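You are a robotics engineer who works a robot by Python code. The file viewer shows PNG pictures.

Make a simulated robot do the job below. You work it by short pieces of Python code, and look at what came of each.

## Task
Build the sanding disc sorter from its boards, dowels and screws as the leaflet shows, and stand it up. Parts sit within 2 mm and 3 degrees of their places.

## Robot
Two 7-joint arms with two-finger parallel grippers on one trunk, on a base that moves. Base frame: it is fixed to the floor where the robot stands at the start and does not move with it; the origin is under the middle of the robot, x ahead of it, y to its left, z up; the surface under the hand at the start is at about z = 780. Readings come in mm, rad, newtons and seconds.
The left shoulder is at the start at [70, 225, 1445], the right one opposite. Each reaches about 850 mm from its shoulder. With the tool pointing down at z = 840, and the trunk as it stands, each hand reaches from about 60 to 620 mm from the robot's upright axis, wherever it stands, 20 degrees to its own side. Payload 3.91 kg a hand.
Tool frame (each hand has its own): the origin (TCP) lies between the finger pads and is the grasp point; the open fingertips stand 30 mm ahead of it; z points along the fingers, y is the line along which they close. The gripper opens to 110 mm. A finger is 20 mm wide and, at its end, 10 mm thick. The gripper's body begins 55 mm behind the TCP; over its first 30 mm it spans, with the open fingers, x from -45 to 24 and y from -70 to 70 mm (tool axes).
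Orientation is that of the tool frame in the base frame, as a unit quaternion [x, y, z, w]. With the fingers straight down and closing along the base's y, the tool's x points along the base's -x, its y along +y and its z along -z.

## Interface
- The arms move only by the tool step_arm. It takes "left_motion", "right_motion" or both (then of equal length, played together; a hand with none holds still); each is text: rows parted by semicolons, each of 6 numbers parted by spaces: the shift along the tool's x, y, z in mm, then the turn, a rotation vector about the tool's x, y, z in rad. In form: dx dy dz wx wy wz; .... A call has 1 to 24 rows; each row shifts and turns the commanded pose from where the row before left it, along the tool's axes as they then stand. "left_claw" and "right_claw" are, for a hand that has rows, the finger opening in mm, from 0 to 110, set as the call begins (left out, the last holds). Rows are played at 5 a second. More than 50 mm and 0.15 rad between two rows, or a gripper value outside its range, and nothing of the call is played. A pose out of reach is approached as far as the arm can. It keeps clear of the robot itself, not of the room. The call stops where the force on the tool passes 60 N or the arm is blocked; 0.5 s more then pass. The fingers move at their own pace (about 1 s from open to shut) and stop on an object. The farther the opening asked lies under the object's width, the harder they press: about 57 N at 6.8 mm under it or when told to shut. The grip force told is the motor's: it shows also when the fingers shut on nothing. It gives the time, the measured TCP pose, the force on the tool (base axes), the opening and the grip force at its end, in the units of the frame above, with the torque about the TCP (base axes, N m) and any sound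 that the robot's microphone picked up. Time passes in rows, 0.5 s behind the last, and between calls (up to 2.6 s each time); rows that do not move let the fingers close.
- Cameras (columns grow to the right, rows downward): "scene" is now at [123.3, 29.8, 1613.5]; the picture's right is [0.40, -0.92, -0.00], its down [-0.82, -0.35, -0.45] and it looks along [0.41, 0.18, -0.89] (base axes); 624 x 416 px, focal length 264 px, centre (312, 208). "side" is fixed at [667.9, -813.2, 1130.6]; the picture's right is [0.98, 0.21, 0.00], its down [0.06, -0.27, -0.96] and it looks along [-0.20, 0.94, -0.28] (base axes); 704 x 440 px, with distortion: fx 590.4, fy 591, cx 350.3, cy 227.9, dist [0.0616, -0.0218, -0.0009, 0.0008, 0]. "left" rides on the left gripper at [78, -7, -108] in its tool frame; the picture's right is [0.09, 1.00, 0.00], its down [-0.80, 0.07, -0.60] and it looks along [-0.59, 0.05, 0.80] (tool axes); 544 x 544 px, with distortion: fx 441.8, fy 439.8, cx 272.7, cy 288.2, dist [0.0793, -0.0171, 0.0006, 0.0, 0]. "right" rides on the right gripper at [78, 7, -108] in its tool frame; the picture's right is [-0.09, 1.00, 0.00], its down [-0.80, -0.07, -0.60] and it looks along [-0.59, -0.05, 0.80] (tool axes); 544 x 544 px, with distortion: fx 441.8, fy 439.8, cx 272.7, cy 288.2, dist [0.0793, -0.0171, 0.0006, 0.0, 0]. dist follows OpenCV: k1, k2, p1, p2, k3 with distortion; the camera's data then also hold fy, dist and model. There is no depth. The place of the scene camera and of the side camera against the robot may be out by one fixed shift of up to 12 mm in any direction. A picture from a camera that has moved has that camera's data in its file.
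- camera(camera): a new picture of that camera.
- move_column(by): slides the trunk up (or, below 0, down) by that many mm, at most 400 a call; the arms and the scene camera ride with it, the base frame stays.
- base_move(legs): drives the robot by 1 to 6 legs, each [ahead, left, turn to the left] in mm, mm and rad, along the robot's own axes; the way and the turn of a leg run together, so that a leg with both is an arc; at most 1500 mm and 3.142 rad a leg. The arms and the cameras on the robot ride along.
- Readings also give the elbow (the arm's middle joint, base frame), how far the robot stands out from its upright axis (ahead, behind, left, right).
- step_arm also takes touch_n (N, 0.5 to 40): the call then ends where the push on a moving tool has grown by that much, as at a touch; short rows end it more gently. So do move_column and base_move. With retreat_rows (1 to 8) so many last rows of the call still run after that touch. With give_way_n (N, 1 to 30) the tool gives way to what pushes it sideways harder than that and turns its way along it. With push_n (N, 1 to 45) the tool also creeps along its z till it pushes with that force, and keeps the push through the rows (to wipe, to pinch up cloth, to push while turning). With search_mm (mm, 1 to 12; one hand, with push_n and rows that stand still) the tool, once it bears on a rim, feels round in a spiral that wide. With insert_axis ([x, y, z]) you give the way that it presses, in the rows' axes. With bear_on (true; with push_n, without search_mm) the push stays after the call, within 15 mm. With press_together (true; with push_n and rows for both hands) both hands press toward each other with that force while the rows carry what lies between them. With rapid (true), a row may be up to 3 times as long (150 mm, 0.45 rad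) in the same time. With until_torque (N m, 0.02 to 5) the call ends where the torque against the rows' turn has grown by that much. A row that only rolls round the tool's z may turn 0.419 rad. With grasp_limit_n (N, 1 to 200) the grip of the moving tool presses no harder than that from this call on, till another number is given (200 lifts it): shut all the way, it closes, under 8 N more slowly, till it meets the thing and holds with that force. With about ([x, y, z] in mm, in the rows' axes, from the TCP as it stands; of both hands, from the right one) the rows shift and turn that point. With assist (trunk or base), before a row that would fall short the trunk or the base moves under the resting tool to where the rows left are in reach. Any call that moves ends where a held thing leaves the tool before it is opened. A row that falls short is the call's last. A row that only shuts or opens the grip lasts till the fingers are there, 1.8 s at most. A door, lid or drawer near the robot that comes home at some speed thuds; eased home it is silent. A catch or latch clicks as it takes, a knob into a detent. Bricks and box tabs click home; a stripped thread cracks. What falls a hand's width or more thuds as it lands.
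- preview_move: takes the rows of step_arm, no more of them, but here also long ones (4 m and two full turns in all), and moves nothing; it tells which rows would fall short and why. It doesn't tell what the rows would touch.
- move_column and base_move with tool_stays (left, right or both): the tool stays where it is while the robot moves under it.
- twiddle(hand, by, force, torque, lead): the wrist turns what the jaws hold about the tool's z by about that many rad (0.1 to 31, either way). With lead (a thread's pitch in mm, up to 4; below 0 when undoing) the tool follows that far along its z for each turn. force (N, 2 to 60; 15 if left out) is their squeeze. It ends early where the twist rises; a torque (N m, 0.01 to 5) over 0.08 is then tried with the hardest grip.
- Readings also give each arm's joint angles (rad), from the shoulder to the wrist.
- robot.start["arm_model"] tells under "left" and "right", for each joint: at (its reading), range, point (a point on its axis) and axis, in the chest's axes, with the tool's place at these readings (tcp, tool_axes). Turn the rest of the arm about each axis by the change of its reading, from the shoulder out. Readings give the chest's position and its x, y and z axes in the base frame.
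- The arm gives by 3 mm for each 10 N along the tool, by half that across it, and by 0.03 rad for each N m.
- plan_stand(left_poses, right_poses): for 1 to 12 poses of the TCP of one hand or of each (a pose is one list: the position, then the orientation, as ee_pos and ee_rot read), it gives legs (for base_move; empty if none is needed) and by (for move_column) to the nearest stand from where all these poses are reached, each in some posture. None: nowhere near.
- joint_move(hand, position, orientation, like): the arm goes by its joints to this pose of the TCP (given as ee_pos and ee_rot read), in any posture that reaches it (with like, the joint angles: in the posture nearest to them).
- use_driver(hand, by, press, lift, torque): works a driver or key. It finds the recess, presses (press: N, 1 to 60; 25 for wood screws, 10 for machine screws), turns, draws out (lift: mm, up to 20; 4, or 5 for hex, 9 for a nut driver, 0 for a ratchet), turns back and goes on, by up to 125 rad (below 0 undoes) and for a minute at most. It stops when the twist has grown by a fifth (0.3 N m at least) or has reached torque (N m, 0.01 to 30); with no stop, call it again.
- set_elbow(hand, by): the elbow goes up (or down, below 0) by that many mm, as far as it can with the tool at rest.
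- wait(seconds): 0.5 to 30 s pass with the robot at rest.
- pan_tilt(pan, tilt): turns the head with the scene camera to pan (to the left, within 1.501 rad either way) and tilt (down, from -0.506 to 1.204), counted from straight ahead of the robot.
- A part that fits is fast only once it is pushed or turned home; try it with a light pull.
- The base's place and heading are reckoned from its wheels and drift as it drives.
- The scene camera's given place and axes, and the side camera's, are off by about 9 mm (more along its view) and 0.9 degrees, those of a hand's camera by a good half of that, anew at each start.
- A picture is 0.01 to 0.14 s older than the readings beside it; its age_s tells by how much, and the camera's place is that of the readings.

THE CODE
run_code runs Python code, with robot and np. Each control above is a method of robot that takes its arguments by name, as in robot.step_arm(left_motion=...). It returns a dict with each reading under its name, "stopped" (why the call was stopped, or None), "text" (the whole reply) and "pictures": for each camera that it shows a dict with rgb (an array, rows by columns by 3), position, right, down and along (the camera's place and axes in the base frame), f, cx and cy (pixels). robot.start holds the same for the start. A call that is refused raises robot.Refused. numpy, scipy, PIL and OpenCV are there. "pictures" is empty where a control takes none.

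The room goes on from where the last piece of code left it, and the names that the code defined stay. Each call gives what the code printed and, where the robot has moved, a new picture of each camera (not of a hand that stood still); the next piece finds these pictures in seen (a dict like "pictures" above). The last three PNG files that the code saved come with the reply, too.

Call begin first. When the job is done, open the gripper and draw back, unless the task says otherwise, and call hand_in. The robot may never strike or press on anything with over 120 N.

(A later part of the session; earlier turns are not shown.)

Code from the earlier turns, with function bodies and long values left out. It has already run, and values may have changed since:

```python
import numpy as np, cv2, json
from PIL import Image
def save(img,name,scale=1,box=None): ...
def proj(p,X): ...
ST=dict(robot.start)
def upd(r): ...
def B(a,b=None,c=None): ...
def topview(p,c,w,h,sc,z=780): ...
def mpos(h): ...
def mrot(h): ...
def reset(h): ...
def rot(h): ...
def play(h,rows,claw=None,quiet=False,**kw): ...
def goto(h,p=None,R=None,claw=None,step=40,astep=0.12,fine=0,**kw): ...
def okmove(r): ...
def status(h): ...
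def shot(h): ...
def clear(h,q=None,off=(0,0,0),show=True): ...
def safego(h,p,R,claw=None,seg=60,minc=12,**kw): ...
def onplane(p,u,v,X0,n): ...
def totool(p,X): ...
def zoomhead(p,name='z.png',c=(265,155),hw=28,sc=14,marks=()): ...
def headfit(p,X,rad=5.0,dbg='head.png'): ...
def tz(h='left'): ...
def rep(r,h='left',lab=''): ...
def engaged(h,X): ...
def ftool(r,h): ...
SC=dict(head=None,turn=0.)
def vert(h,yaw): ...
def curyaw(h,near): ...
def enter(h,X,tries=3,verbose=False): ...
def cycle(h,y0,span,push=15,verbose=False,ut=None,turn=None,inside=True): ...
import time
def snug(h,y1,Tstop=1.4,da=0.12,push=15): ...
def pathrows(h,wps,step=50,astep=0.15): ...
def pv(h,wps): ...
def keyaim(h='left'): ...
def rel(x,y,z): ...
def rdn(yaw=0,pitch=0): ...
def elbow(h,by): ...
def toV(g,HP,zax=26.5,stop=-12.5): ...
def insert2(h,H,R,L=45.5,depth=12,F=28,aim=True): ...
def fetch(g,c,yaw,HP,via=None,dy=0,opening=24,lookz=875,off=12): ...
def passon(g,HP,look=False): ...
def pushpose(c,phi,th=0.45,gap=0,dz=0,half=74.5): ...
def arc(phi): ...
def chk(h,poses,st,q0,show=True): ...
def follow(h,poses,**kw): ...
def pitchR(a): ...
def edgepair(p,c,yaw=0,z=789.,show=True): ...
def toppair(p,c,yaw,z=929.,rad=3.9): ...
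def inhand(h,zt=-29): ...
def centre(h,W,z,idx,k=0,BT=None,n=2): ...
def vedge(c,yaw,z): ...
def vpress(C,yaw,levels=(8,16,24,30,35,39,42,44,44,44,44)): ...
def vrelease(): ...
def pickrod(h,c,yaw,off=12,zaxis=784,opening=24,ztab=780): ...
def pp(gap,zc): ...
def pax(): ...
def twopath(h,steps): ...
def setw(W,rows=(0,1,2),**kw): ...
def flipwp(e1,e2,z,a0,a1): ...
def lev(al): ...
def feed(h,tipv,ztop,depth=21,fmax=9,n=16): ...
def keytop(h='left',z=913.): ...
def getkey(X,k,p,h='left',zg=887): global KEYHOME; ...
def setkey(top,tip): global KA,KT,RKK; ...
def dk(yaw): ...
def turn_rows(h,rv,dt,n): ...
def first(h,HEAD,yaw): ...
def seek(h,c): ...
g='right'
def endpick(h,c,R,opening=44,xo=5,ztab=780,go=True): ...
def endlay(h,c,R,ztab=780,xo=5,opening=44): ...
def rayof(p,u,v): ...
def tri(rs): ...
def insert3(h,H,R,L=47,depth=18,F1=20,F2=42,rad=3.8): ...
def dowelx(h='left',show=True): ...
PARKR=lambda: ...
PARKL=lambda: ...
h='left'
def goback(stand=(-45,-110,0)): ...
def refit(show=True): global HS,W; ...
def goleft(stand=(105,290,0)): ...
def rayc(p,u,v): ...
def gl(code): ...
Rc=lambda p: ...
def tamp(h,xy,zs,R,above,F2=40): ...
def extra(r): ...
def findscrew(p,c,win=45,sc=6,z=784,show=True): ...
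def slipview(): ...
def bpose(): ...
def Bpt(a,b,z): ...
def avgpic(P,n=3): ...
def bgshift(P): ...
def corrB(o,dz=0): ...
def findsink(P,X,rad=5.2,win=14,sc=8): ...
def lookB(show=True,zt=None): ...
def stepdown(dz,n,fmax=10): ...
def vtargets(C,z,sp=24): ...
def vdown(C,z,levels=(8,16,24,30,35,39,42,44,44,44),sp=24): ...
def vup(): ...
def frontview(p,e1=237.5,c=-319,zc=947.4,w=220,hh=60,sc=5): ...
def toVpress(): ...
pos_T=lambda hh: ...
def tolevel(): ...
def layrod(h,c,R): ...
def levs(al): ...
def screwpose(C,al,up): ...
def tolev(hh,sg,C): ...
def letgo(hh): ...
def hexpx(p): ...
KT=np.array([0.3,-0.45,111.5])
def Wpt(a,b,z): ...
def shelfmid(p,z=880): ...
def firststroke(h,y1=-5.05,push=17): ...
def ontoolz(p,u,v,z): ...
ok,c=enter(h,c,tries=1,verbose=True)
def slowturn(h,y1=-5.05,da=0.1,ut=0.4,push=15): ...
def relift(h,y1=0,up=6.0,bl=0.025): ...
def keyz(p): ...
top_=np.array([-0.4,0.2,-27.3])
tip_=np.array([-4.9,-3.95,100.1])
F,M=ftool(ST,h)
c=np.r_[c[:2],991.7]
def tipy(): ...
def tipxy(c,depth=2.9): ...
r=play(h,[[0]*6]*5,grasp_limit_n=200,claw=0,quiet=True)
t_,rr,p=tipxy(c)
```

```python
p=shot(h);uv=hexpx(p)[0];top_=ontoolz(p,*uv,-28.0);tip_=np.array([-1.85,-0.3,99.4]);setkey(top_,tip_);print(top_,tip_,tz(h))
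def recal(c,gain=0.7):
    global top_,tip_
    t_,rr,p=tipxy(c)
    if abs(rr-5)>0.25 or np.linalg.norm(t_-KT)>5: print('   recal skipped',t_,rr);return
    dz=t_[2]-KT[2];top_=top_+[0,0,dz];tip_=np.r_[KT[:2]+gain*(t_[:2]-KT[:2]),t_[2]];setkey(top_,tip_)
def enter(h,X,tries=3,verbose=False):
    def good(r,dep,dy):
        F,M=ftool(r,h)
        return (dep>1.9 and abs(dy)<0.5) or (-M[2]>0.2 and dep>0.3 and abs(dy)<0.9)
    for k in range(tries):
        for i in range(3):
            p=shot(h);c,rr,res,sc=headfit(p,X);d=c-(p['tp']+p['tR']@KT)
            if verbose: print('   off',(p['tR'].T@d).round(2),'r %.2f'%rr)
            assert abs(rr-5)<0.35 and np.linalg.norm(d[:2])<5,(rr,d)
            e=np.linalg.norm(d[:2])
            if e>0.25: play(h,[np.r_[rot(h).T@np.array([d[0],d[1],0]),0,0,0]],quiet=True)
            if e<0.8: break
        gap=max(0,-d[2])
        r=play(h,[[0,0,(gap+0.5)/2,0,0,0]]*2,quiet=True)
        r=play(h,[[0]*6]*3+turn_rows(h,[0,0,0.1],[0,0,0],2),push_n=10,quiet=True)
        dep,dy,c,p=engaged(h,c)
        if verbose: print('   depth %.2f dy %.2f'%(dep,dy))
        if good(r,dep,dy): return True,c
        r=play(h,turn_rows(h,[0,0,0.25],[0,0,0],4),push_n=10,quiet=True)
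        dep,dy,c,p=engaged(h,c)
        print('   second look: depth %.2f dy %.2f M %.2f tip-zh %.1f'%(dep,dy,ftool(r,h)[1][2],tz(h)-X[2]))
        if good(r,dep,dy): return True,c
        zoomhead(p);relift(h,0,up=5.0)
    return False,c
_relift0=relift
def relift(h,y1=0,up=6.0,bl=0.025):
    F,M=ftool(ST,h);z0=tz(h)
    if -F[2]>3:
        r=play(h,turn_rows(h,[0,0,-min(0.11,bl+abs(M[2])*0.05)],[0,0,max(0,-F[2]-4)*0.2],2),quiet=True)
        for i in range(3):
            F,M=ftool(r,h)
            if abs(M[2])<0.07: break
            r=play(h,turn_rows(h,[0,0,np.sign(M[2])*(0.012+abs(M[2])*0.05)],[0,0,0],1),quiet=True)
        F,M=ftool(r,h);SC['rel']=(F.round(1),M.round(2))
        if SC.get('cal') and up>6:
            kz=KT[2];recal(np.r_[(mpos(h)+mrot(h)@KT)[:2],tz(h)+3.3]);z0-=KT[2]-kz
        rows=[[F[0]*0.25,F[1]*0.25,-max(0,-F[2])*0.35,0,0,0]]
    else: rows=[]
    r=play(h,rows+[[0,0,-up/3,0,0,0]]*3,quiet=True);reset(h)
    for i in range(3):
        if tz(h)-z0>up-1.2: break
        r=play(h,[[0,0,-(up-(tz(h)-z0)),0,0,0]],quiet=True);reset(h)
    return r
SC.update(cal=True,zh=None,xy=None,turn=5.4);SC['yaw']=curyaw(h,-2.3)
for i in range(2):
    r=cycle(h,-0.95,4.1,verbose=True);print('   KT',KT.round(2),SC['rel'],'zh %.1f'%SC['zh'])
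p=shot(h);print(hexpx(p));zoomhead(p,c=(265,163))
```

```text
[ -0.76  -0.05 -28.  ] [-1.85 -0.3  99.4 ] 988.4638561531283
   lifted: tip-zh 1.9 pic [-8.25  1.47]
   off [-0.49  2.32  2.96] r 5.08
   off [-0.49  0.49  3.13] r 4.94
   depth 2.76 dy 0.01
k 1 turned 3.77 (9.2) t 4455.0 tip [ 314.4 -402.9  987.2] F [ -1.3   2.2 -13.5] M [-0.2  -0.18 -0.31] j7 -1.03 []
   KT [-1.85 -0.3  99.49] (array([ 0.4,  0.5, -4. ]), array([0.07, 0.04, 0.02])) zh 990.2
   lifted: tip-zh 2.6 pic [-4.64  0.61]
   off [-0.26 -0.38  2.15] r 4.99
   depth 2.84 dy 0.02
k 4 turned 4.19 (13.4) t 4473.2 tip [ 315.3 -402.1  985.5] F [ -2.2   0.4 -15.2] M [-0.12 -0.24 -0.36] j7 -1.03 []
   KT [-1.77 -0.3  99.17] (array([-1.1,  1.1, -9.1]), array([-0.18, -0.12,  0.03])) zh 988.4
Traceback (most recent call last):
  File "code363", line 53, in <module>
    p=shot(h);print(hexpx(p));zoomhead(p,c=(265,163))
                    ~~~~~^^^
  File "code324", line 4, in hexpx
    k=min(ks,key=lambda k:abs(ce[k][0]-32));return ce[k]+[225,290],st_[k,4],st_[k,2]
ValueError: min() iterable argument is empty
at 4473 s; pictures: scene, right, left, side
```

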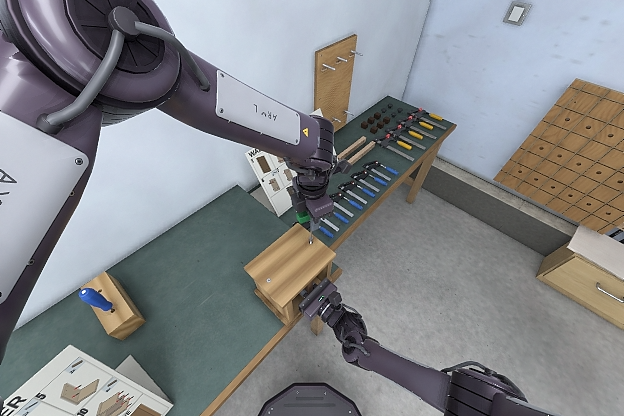

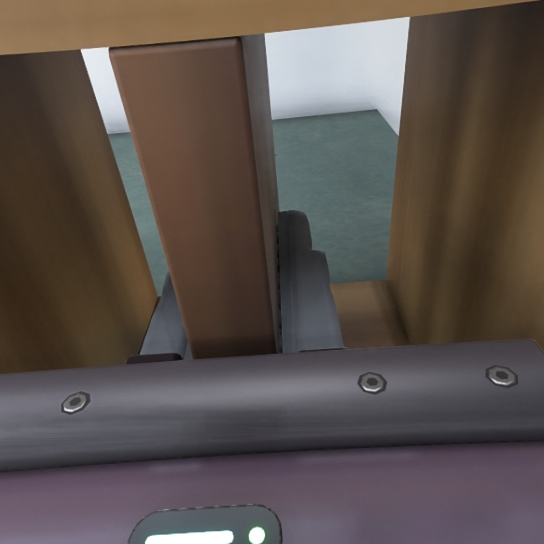

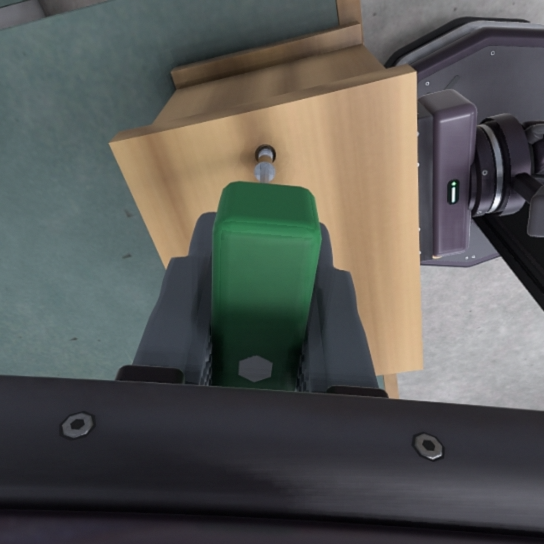

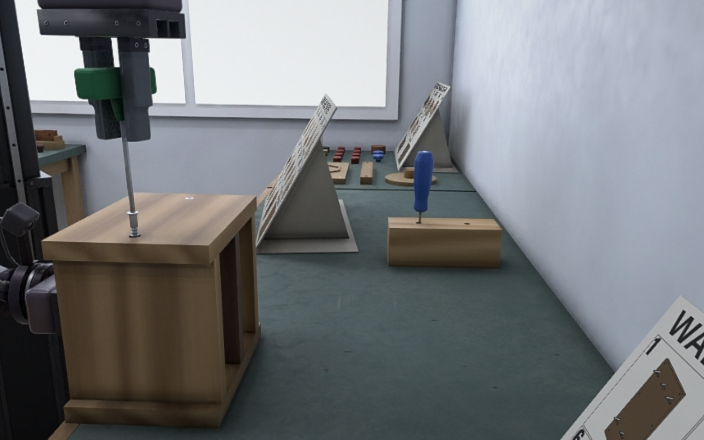

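```python
def hexpx(p):
    f=p['rgb'].astype(float);sub=cv2.GaussianBlur(f[290:388,225:290],(0,0),0.8)
    for th in (0.8,0.86,0.72,0.9):
        m=((sub[...,0]>th*sub[...,1])&(sub[...,2]>th*sub[...,1])&(sub.sum(2)>190)).astype(np.uint8)
        n,lab,st_,ce=cv2.connectedComponentsWithStats(m);ks=[k for k in range(1,n) if 450<st_[k,4]<850 and st_[k,0]>2 and 28<st_[k,2]<38]
        if ks:
            k=min(ks,key=lambda k:abs(ce[k][0]-32));return ce[k]+[225,290],st_[k,4],st_[k,2]
    return None
def keyz(p):
    o=hexpx(p)
    if o is None: print('   (no mark)');return 0.
    uv=o[0];Y=totool(p,onplane(p,uv[0],uv[1],p['tp']+p['tR']@top_,p['tR'][:,0]));return Y[2]-top_[2]
print(hexpx(p),keyz(p))
_relift1=relift
def relift(h,y1=0,up=6.0,bl=0.025): return _relift1(h,y1,up+(0.8 if up>6 else 0),bl)
def run2(n,zstop=970.5):
    t0=time.time()
    for i in range(n):
        r=cycle(h,-0.95,4.1);F,M=ftool(r,h);print('   KT',KT.round(2),'zh %.1f'%SC['zh'])
        if not okmove(r) or abs(M[2])>1.3 or SC['zh']<zstop: break
    print('real %.0f'%(time.time()-t0));status('right')
run2(3)
```

```text
(no mark)
None 0.0
   (no mark)
k 4 turned 4.19 (17.6) t 4492.0 tip [ 315.1 -402.4  982.9] F [ -0.7   1.6 -13.5] M [-0.22 -0.13 -0.43] j7 -1.03 []
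   KT [-1.71 -0.31 99.17] zh 986.7
k 4 turned 4.18 (21.7) t 4511.7 tip [ 315.  -402.   979.8] F [ -1.3   1.2 -13.5] M [-0.18 -0.14 -0.44] j7 -1.03 []
   KT [-1.7  -0.3  99.24] zh 984.6
k 4 turned 4.19 (25.9) t 4529.8 tip [ 313.8 -401.9  979.5] F [ -1.    0.8 -14.3] M [-0.01 -0.14 -0.52] j7 -1.03 []
   KT [-1.71 -0.32 99.3 ] zh 982.0
real 202
right T [ 290.83 -323.11  874.25] q [0.218, 0.124, -1.164, 0.691, 0.482, 0.759, -2.536] elb [-128. -287. 1147.] F [ 1.4 -0.8  0.5] M [-0.03  0.05 -0.19] gap 18.3 12.5
at 4530 s; pictures: scene, left, side
```

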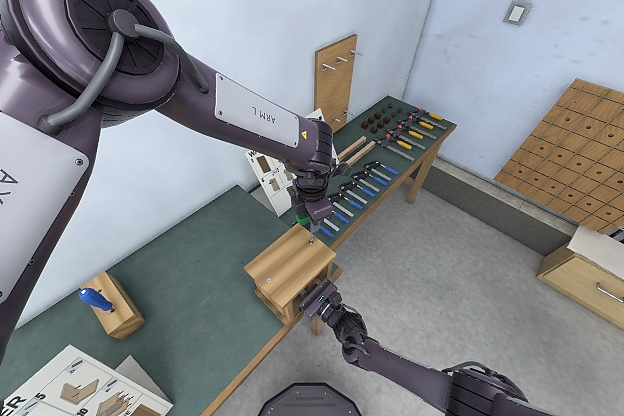

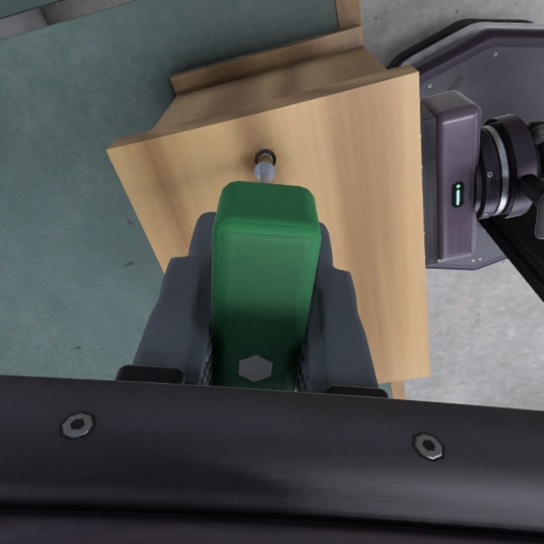

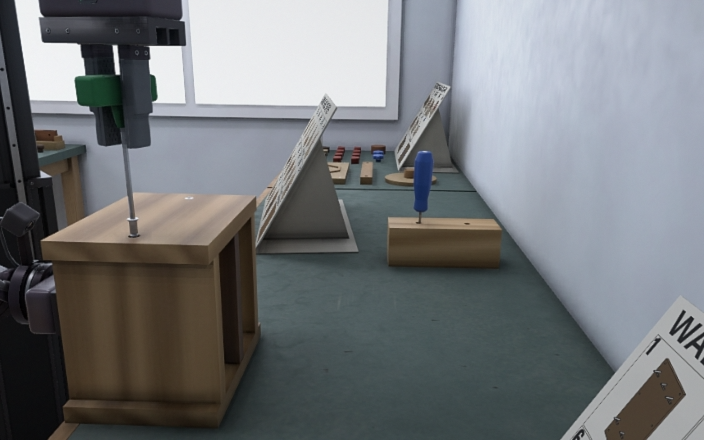

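```python
run2(4)
```

```text
k 4 turned 4.18 (30.1) t 4548.6 tip [ 314.  -402.3  977.8] F [ -0.9   0.8 -13.3] M [-0.11 -0.16 -0.64] j7 -1.03 []
   KT [-1.69 -0.31 99.31] zh 980.5
k 4 turned 4.19 (34.3) t 4568.3 tip [ 314.8 -403.   974.5] F [ -1.4   1.1 -12.6] M [-0.05 -0.13 -0.69] j7 -1.03 []
   KT [-1.67 -0.31 99.34] zh 978.9
   (no mark)
k 4 turned 4.19 (38.5) t 4587.8 tip [ 312.  -402.4  973.7] F [ -1.9   1.3 -15.3] M [-0.13 -0.21 -0.78] j7 -1.03 []
   KT [-1.62 -0.31 99.34] zh 976.4
k 4 turned 4.19 (42.7) t 4605.8 tip [ 311.9 -402.   969.4] F [ -0.3   1.5 -14.7] M [-0.04 -0.03 -0.85] j7 -1.04 []
   KT [-1.61 -0.28 99.43] zh 974.8
real 284
right T [ 290.83 -323.11  874.25] q [0.215, 0.126, -1.155, 0.7, 0.471, 0.757, -2.546] elb [-129. -288. 1144.] F [ 1.4  0.2 -0.5] M [ 0.02  0.2  -0.39] gap 17.7 12.5
at 4606 s; pictures: scene, left, side
```

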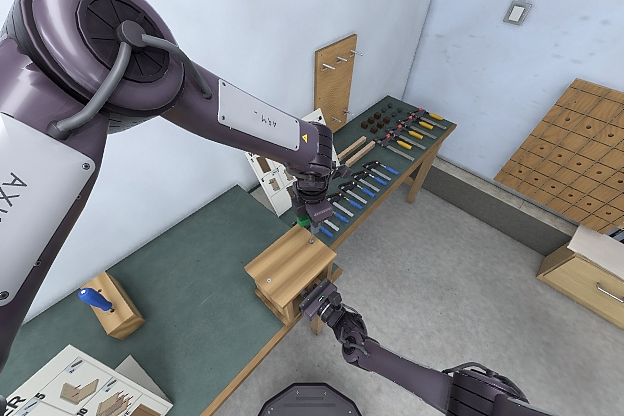

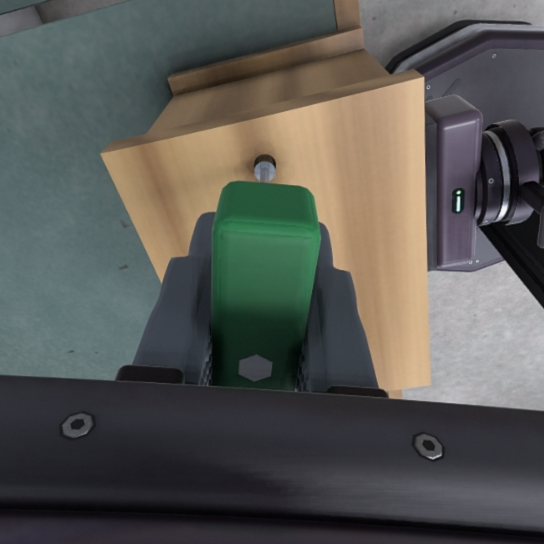

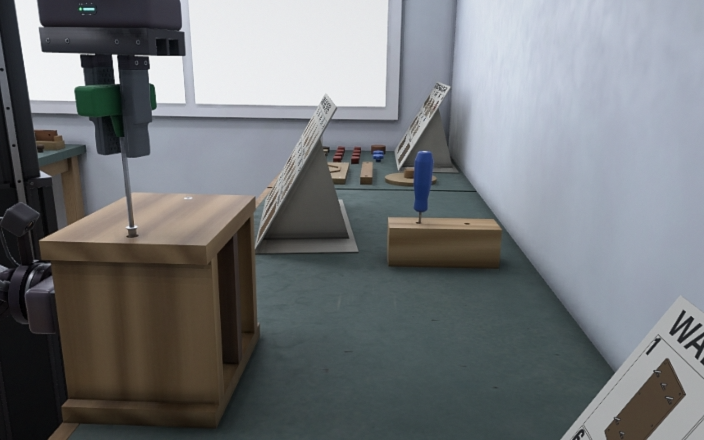

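```python
reset('right');r=play(g,[[0]*6]*4,claw=14.0,quiet=True);status('right');status('left')
run2(3,zstop=969.8)
```

```text
right T [ 288.9  -323.14  873.45] q [0.213, 0.126, -1.154, 0.7, 0.473, 0.757, -2.546] elb [-129. -288. 1144.] F [ 3.2  0.3 -1. ] M [ 0.    0.57 -0.31] gap 18.0 34.0
left T [ 311.6  -402.65 1068.8 ] q [1.918, -0.175, -2.566, 1.333, -0.56, 0.541, -1.042] elb [ 311. -158. 1523.] F [-0.7 -0.1 14.3] M [0.06 0.02 0.7 ] gap 21.0 52.5
   (no mark)
k 4 turned 4.19 (46.9) t 4625.3 tip [ 312.9 -402.7  968.5] F [  0.    1.8 -12.3] M [-0.25 -0.04 -0.9 ] j7 -1.04 []
   KT [-1.61 -0.27 99.43] zh 971.8
k 4 turned 4.19 (51.1) t 4643.4 tip [ 312.5 -402.5  971.3] F [  1.8   1.1 -14.1] M [-0.21 -0.05 -0.94] j7 -1.04 []
   KT [-1.57 -0.27 99.44] zh 969.9
k 4 turned 4.18 (55.2) t 4663.4 tip [ 313.  -403.8  964.1] F [ -0.3   0.2 -13.7] M [-0.01  0.06 -1.01] j7 -1.03 []
   KT [ -2.11  -0.23 103.15] zh 970.3
real 182
right T [ 288.9  -323.14  873.45] q [0.209, 0.124, -1.154, 0.705, 0.482, 0.747, -2.546] elb [-127. -289. 1144.] F [2.8 0.3 0.2] M [-0.02 -0.63 -0.09] gap 18.0 34.0
at 4663 s; pictures: scene, right, side
```

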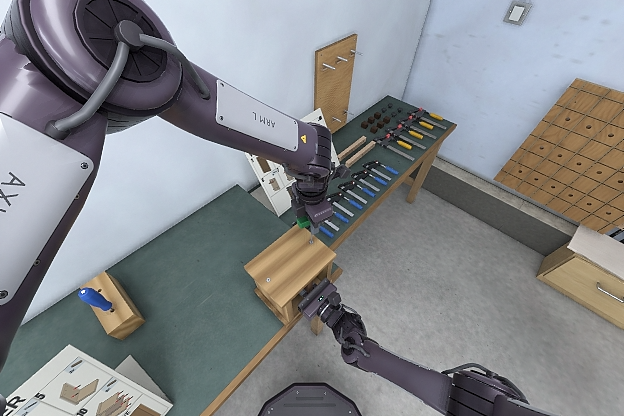

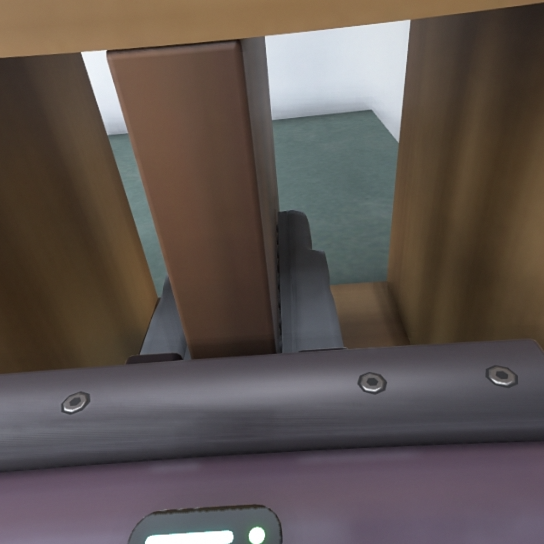

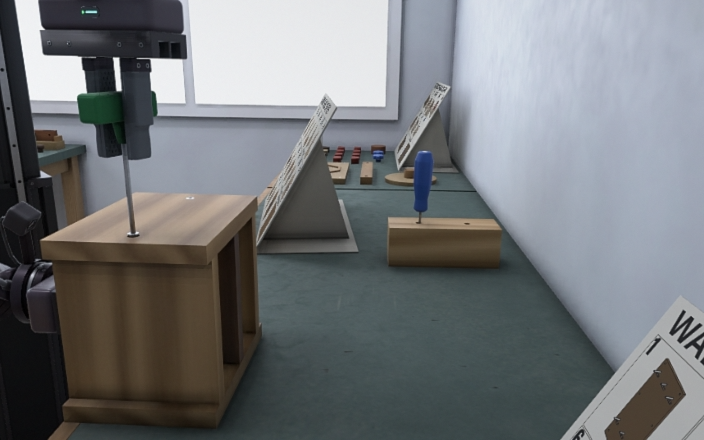

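```python
SC['zh']=967.8
r=cycle(h,-0.95,4.1,turn=0.05,verbose=True);print(KT,SC['rel'])
done=snug(h,-5.05,Tstop=1.4,da=0.14);rep(ST,h);print(done,SC['turn'])
p=shot(h);print(hexpx(p));zoomhead(p,c=(265,163))
```

```text
lifted: tip-zh 4.2 pic [-6.44 -0.78]
   off [-0.46 -0.02  3.29] r 4.98
   depth 2.82 dy 0.04
k 4 turned 0.05 (55.3) t 4675.9 tip [ 313.1 -402.1  964.5] F [  1.8   1.3 -13.1] M [-0.09  0.11 -1.02] j7 2.58 []
[ -2.22  -0.19 103.18] (array([ 0.8, -0.5, -9.3]), array([-0.01,  0.03, -0.03]))
[(np.float64(-1.04), np.float64(0.98), 21.0), (np.float64(-1.18), np.float64(1.02), 21.0), (np.float64(-1.33), np.float64(1.03), 21.0), (np.float64(-1.46), np.float64(0.1), 21.0), (np.float64(-1.61), np.float64(0.99), 21.0), (np.float64(-1.75), np.float64(0.98), 21.0), (np.float64(-1.89), np.float64(1.03), 21.0), (np.float64(-2.03), np.float64(1.03), 21.0), (np.float64(-2.17), np.float64(0.98), 21.0), (np.float64(-2.31), np.float64(1.05), 21.0), (np.float64(-2.45), np.float64(1.01), 21.0), (np.float64(-2.59), np.float64(1.03), 21.0), (np.float64(-2.73), np.float64(1.05), 21.0), (np.float64(-2.87), np.float64(1.04), 21.0), (np.float64(-3.01), np.float64(0.96), 21.0), (np.float64(-3.14), np.float64(1.01), 21.0), (np.float64(-3.28), np.float64(1.03), 21.0), (np.float64(-3.43), np.float64(1.05), 21.0), (np.float64(-3.57), np.float64(1.02), 21.0), (np.float64(-3.71), np.float64(1.07), 21.0), (np.float64(-3.84), np.float64(1.04), 21.0), (np.float64(-3.99), np.float64(1.04), 21.0), (np.float64(-4.12), np.float64(1.04), 21.0), (np.float64(-4.26), np.float64(1.03), 21.0), (np.float64(-4.4), np.float64(1.05), 21.0), (np.float64(-4.54), np.float64(1.09), 21.0), (np.float64(-4.68), np.float64(1.07), 21.0), (np.float64(-4.83), np.float64(1.05), 21.0), (np.float64(-4.96), np.float64(1.09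), 21.0)]
 t 4698.6 tip [ 312.9 -401.6  962.5] F [ -1.2   2.9 -13.7] M [-0.2  -0.18 -1.09] j7 -0.96 []
False 59.36005326633392
(array([255.59, 356.18]), np.int32(581), np.int32(31))
at 4699 s; pictures: scene, left, side, z.png
```

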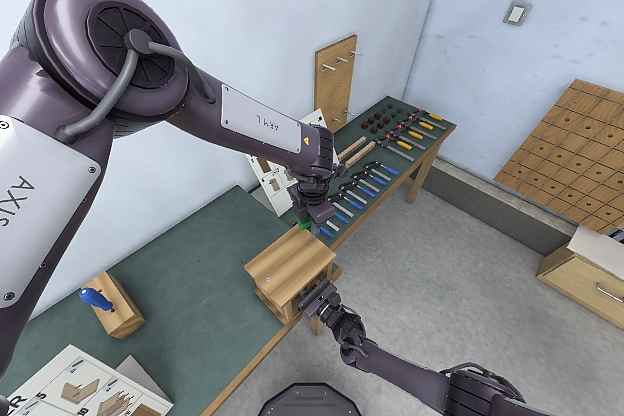

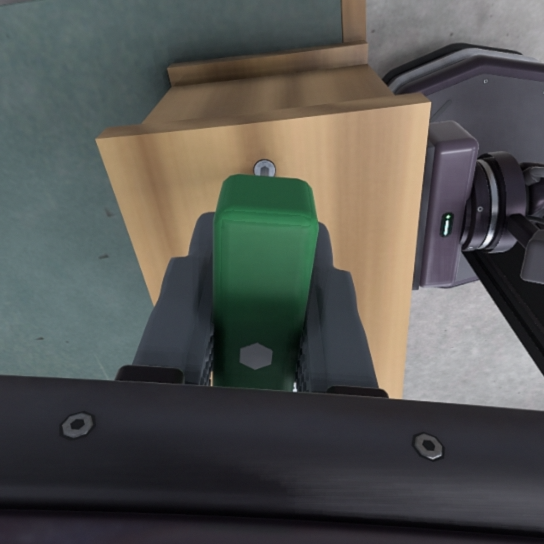

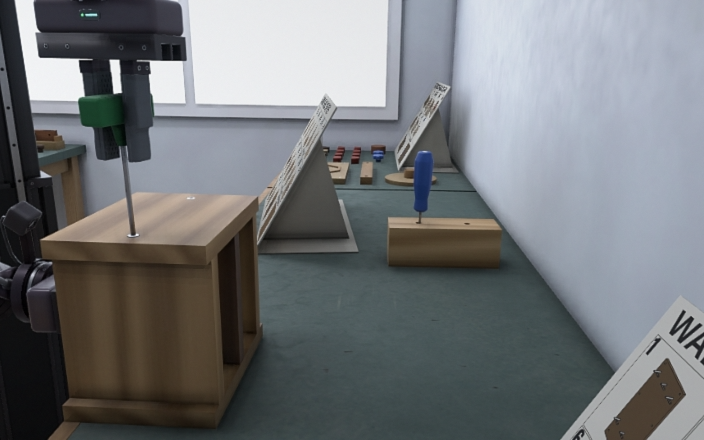

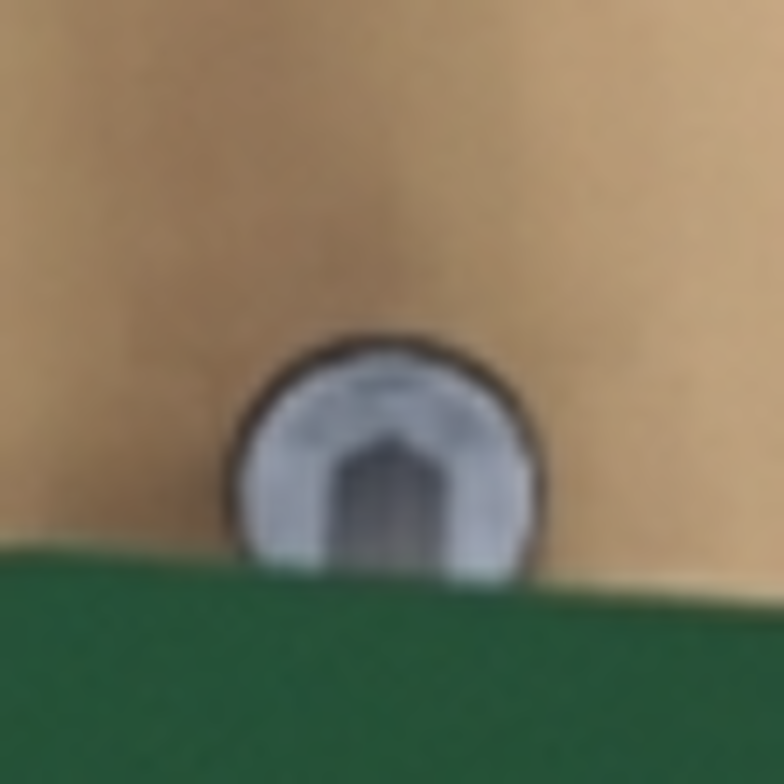

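```python
SC['zh']=965.9
r=cycle(h,-0.95,4.1,turn=0.05,verbose=True);print(KT,SC['rel'])
done=snug(h,-5.05,Tstop=1.4,da=0.14);rep(ST,h);print(done,SC['turn'])
p=shot(h);print(hexpx(p));zoomhead(p,c=(265,163))
```

```text
lifted: tip-zh 3.6 pic [-1.99 -1.22]
   off [-0.38  0.35  3.49] r 5.02
   depth 3.01 dy 0.04
k 4 turned 0.04 (59.4) t 4710.0 tip [ 313.3 -402.1  963.3] F [  1.1   0.1 -13.2] M [-0.02  0.1  -1.06] j7 2.66 []
[ -2.39  -0.29 103.18] (array([ -2.5,   1.6, -11.3]), array([-0.15, -0.26,  0.02]))
[(np.float64(-0.95), np.float64(1.04), 21.0), (np.float64(-1.1), np.float64(1.08), 21.0), (np.float64(-1.24), np.float64(1.09), 21.0), (np.float64(-1.38), np.float64(1.1), 21.0), (np.float64(-1.51), np.float64(1.05), 21.0), (np.float64(-1.66), np.float64(1.08), 21.0), (np.float64(-1.8), np.float64(1.08), 21.0), (np.float64(-1.94), np.float64(1.07), 21.0), (np.float64(-2.07), np.float64(1.08), 21.0), (np.float64(-2.21), np.float64(1.25), 21.0), (np.float64(-2.34), np.float64(1.53), 21.3)]
 t 4718.9 tip [ 313.4 -402.4  961.6] F [  0.4  -4.1 -13.1] M [ 0.35  0.05 -1.53] j7 1.28 []
True 60.93929379989478
(array([255.42, 355.34]), np.int32(665), np.int32(32))
at 4719 s; pictures: scene, left, side, z.png
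```

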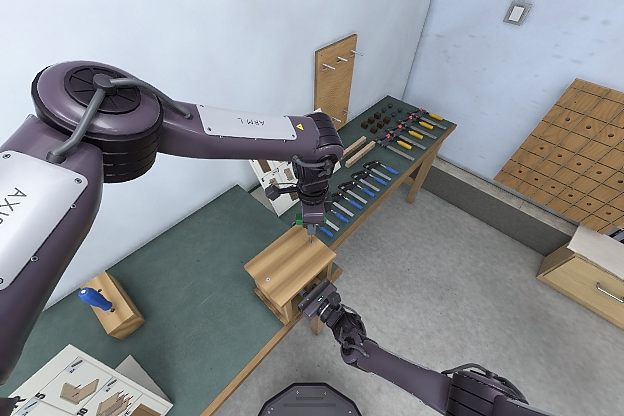

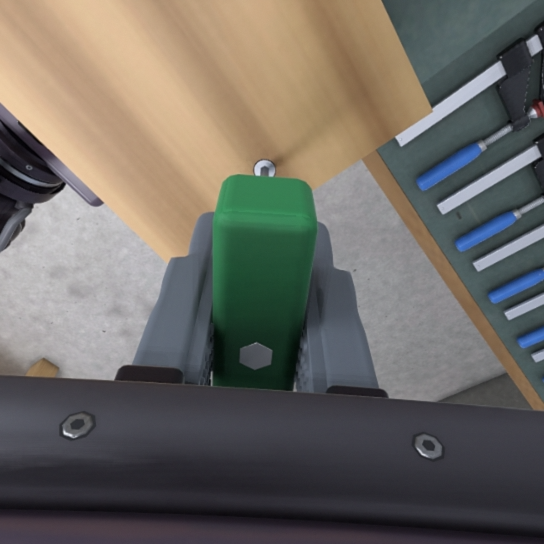

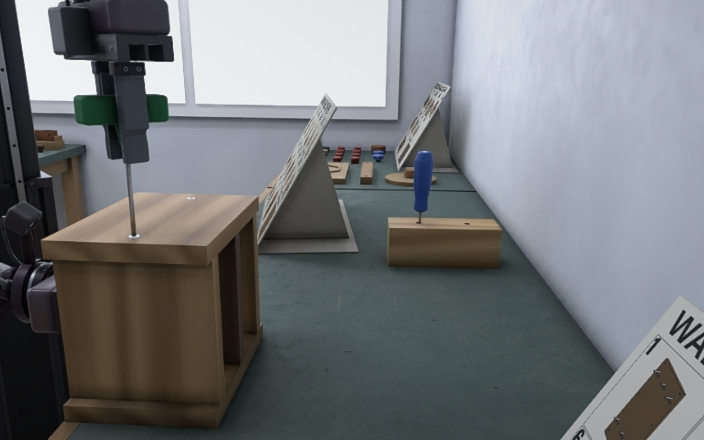

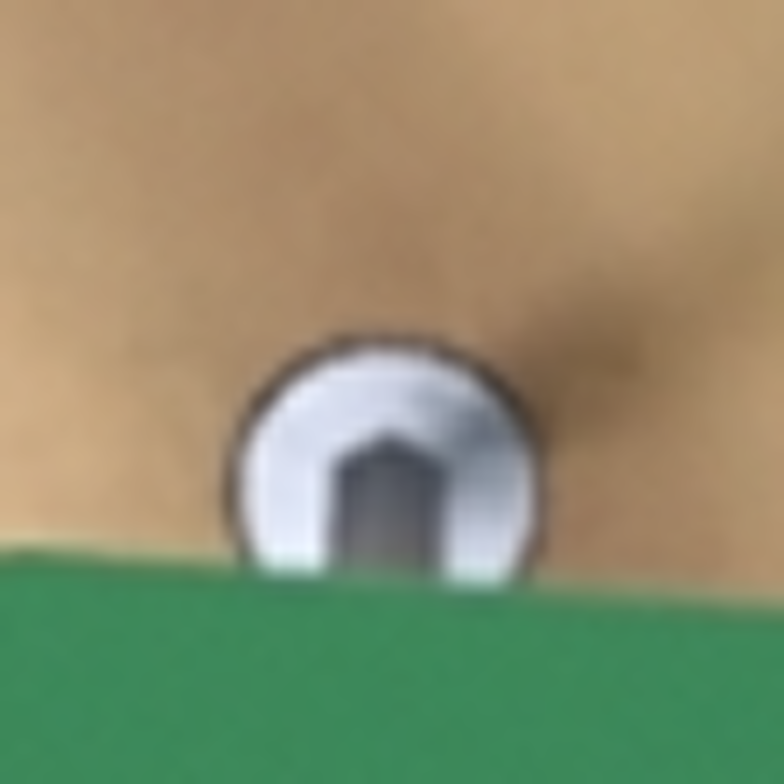

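```python
r=play(h,turn_rows(h,[0,0,0.06],[0,0,0],2),push_n=15,quiet=True);rep(r,h,'nip')
r=relift(h,0,up=10);rep(r,h,'lifted');print(SC['rel'],KT)
SC['yaw']=curyaw(h,-2.3)
r=goto(h,Wpt(0,-30,1060)-dk(-2.3)@KT,dk(-2.3),quiet=True);print(okmove(r));status(h)
p=shot(h);print(keyz(p))
save(topview(p,(315,-324),240,190,4,965.4),'top.png')
```

```text
nip t 4719.6 tip [ 313.8 -401.1  962.2] F [  0.6  -2.  -11.5] M [ 0.23  0.03 -1.7 ] j7 1.23 []
lifted t 4721.4 tip [ 313.6 -401.4  973. ] F [0.3 0.1 0.5] M [-0.03 -0.01  0.03] j7 1.28 []
(array([  1.6,  -2. , -12.5]), array([0.21, 0.17, 0.02])) [ -2.44  -0.47 103.41]
True
left T [ 317.47 -352.29 1163.32] q [1.869, 0.223, -1.995, 1.562, -1.23, 0.281, 1.415] elb [ 397.  -85. 1515.] F [-0.5 -0.1 -1. ] M [0.   0.   0.02] gap 21.3 53.7
0.016501976210271607
at 4723 s; pictures: scene, left, side, top.png
```

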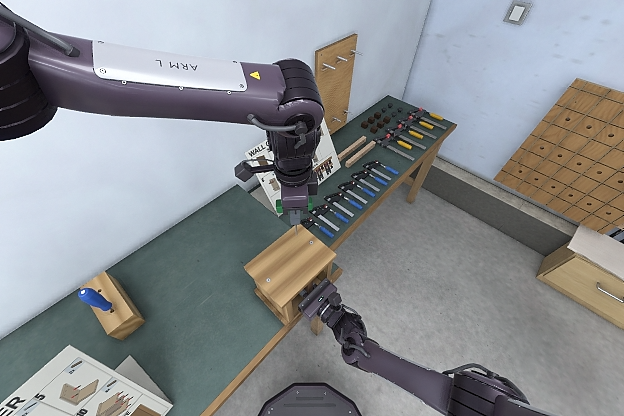

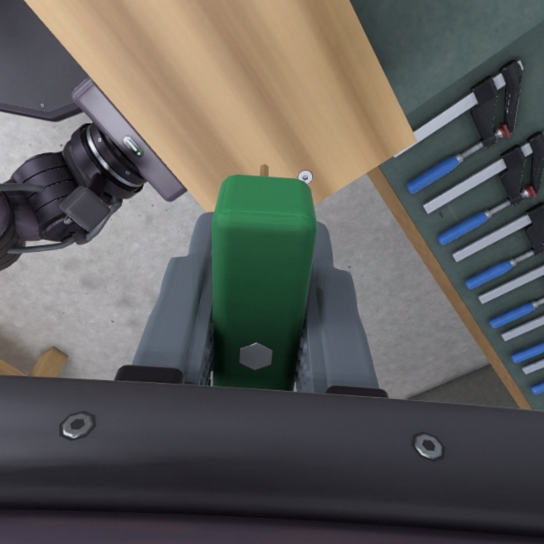

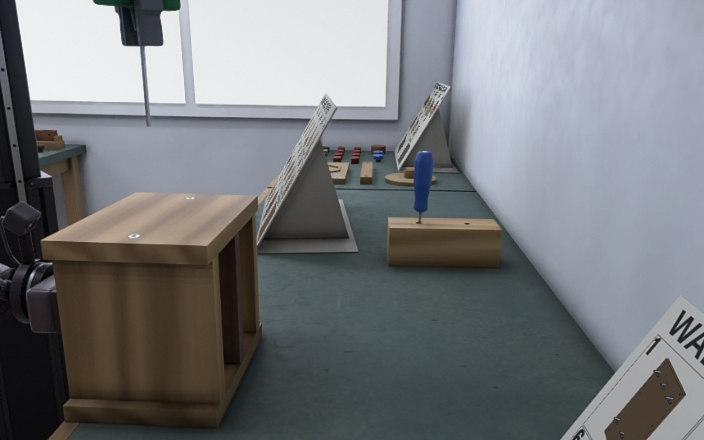

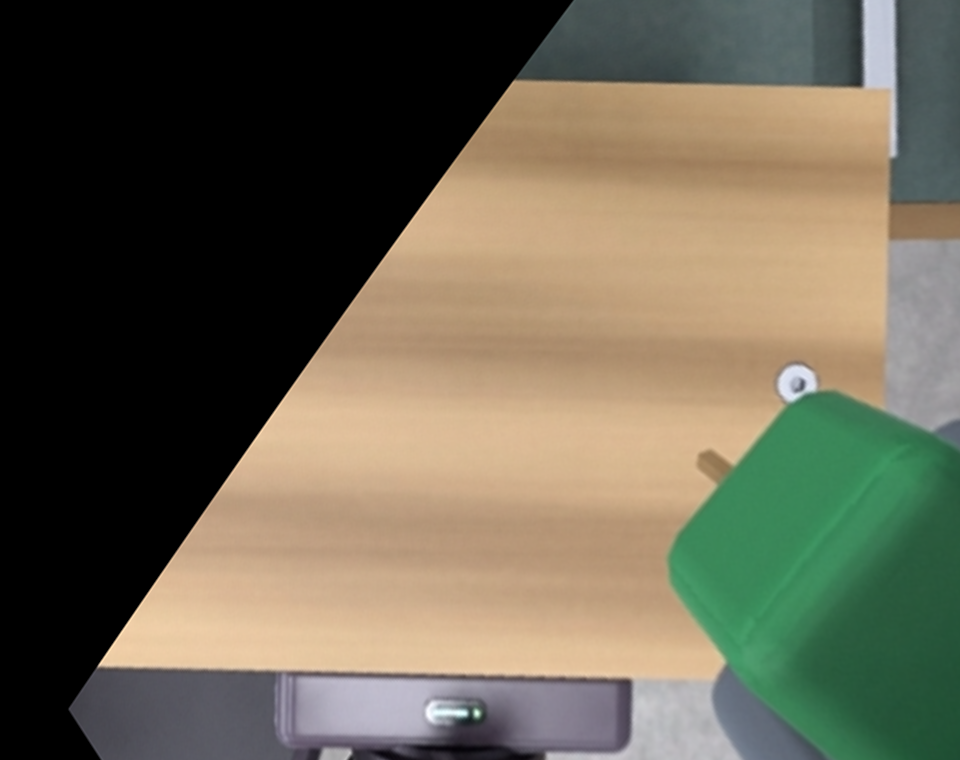

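View /tmp/p0.png

```text
The path /tmp/p0.png does not exist. Please provide a valid path.
```

```python
import os
print(os.getcwd())
for f in ['p0.png','p1.png','p2.png']:
    Image.open(f).save('v_'+f)
```

```text
/workdir/runs/start0
at 4723 s; pictures: v_p0.png, v_p1.png, v_p2.png
```

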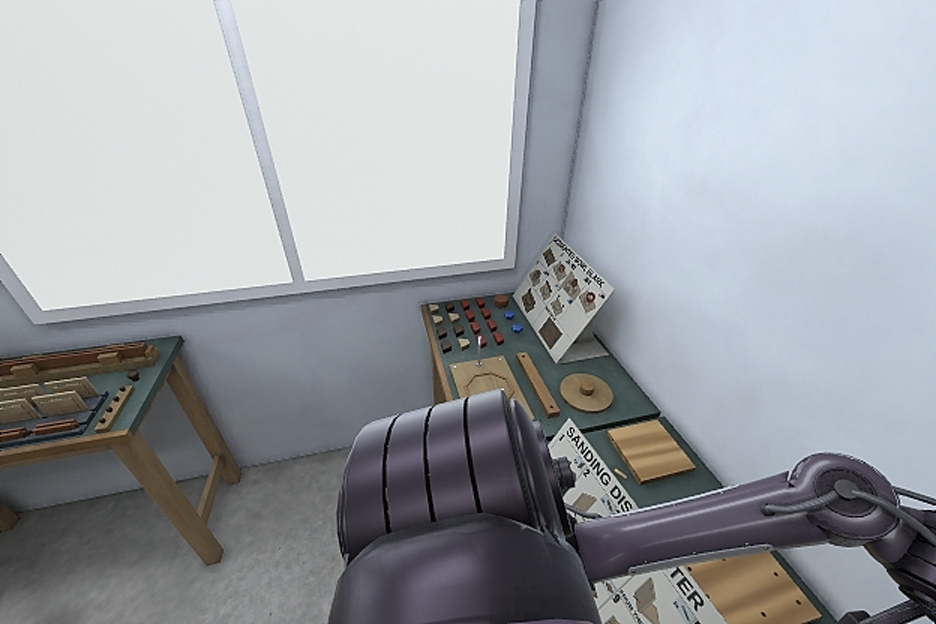

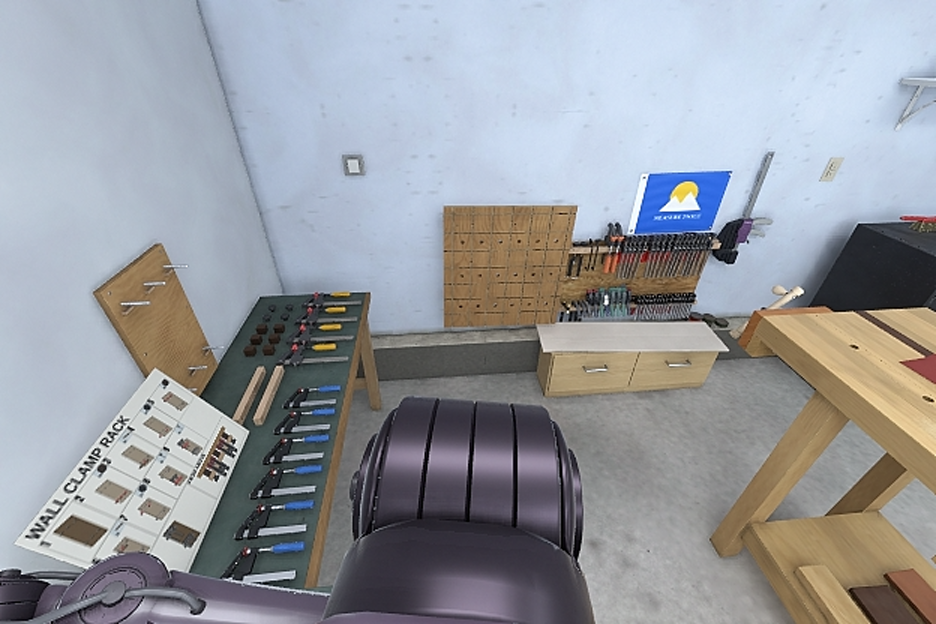

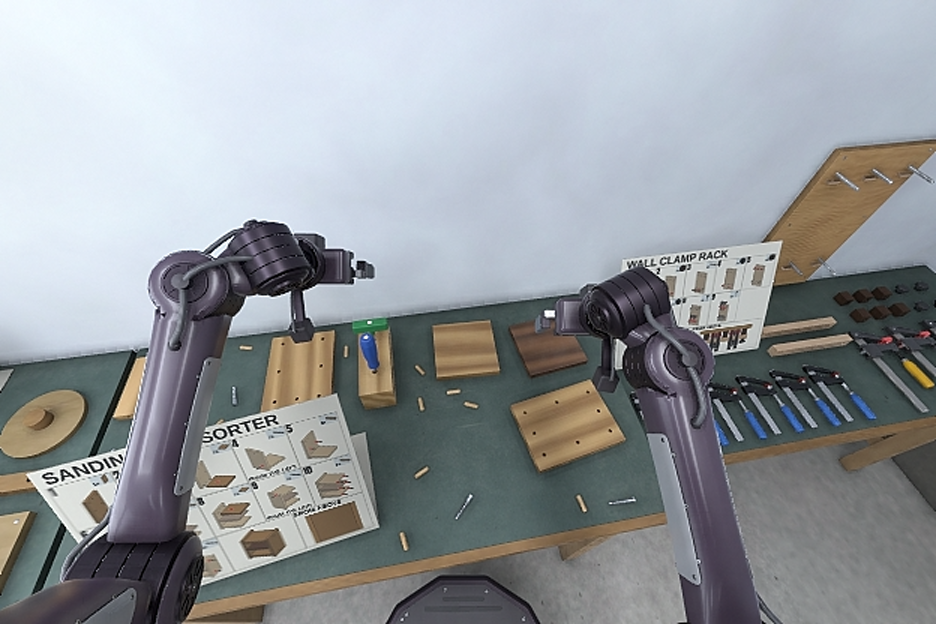

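```python
print(safego(h,B(330,-300,1220),dk(-1.9)));print(safego(h,B(420,-20,1220),dk(-1.3)));status(h);clear(h)
r=upd(robot.pan_tilt(pan=1.35,tilt=1.0))
p=shot('scene');save(cv2.resize(p['rgb'],None,fx=2,fy=2,interpolation=cv2.INTER_CUBIC),'s.png')
```

```text
True
  >> left ['left hand out of reach, approached as far as the arm can: row 2 (row 2: joint 3, 5 at its end (1 is at the shoulder); short by 26.0 mm and 0.052 rad)']
False
left T [ 410.58  -45.66 1218.9 ] q [2.656, 1.285, -2.555, 2.339, -1.468, 0.243, 1.96] elb [ 412.  240. 1509.] F [ 0.   0.  -1.1] M [ 0.03 -0.01  0.03] gap 21.3 54.1
left clear [(218, 'finger', 'leaf'), (231, 'finger', 'leaf'), (266, 'body', 'leaf')]
Traceback (most recent call last):
  File "code372", line 3, in <module>
    p=shot('scene');save(cv2.resize(p['rgb'],None,fx=2,fy=2,interpolation=cv2.INTER_CUBIC),'s.png')
  File "code25", line 34, in shot
    p=dict(cam(h)); p['tcp']=mpos(h);p['Rt']=mrot(h);p['est']=pos(h);p['hand']=h
                             ~~~~^^^
  File "code18", line 4, in mpos
    def mpos(h): return np.array(ST[h+'_ee_pos'],float)
                                 ~~^^^^^^^^^^^^^
KeyError: 'scene_ee_pos'
at 4732 s; pictures: scene, right, left, side
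```

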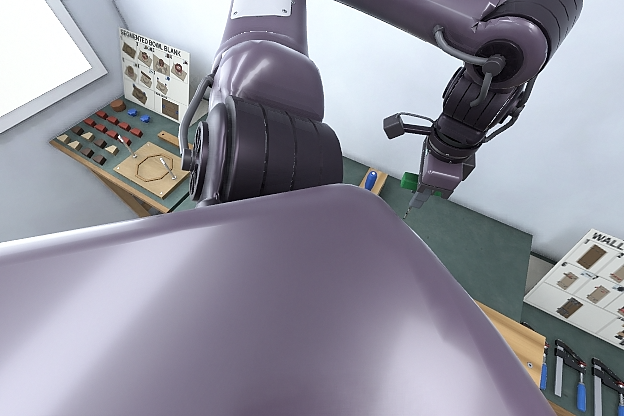

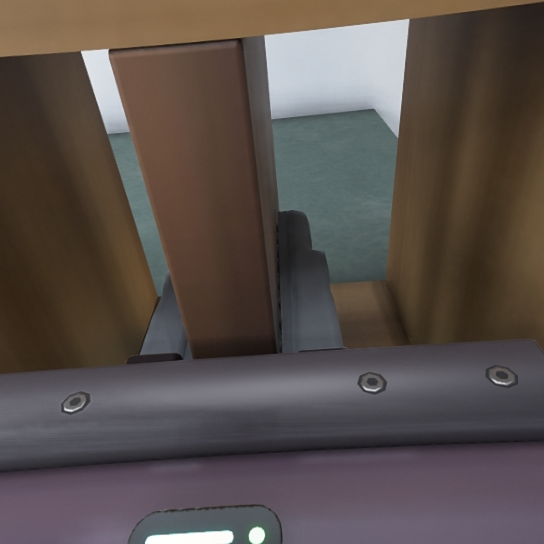

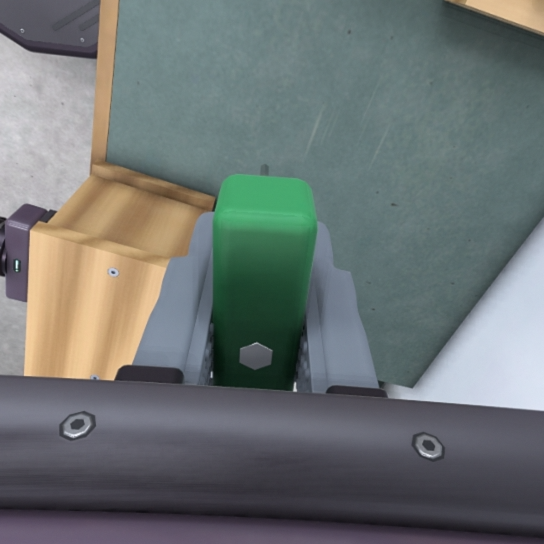

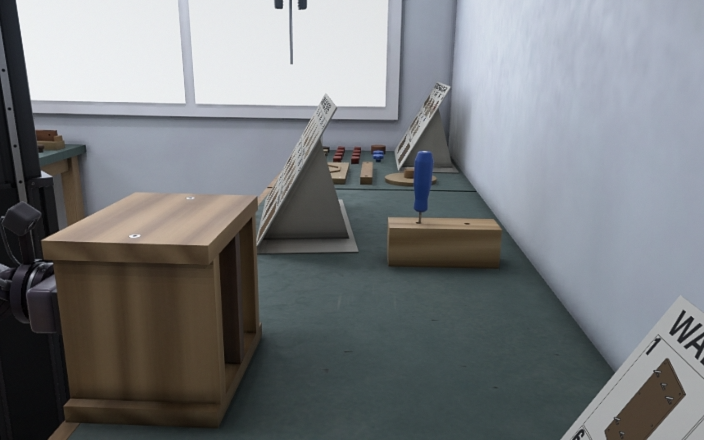

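```python
r=upd(robot.pan_tilt(pan=0,tilt=0.9));reset('left')
for f in ['rect.png','rect2.png','c.png']:
    Image.open(f).save('v_'+f)
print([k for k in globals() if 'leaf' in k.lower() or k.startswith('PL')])
```

```text
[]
at 4734 s; pictures: scene, right, side, v_rect.png, v_rect2.png, v_c.png
```

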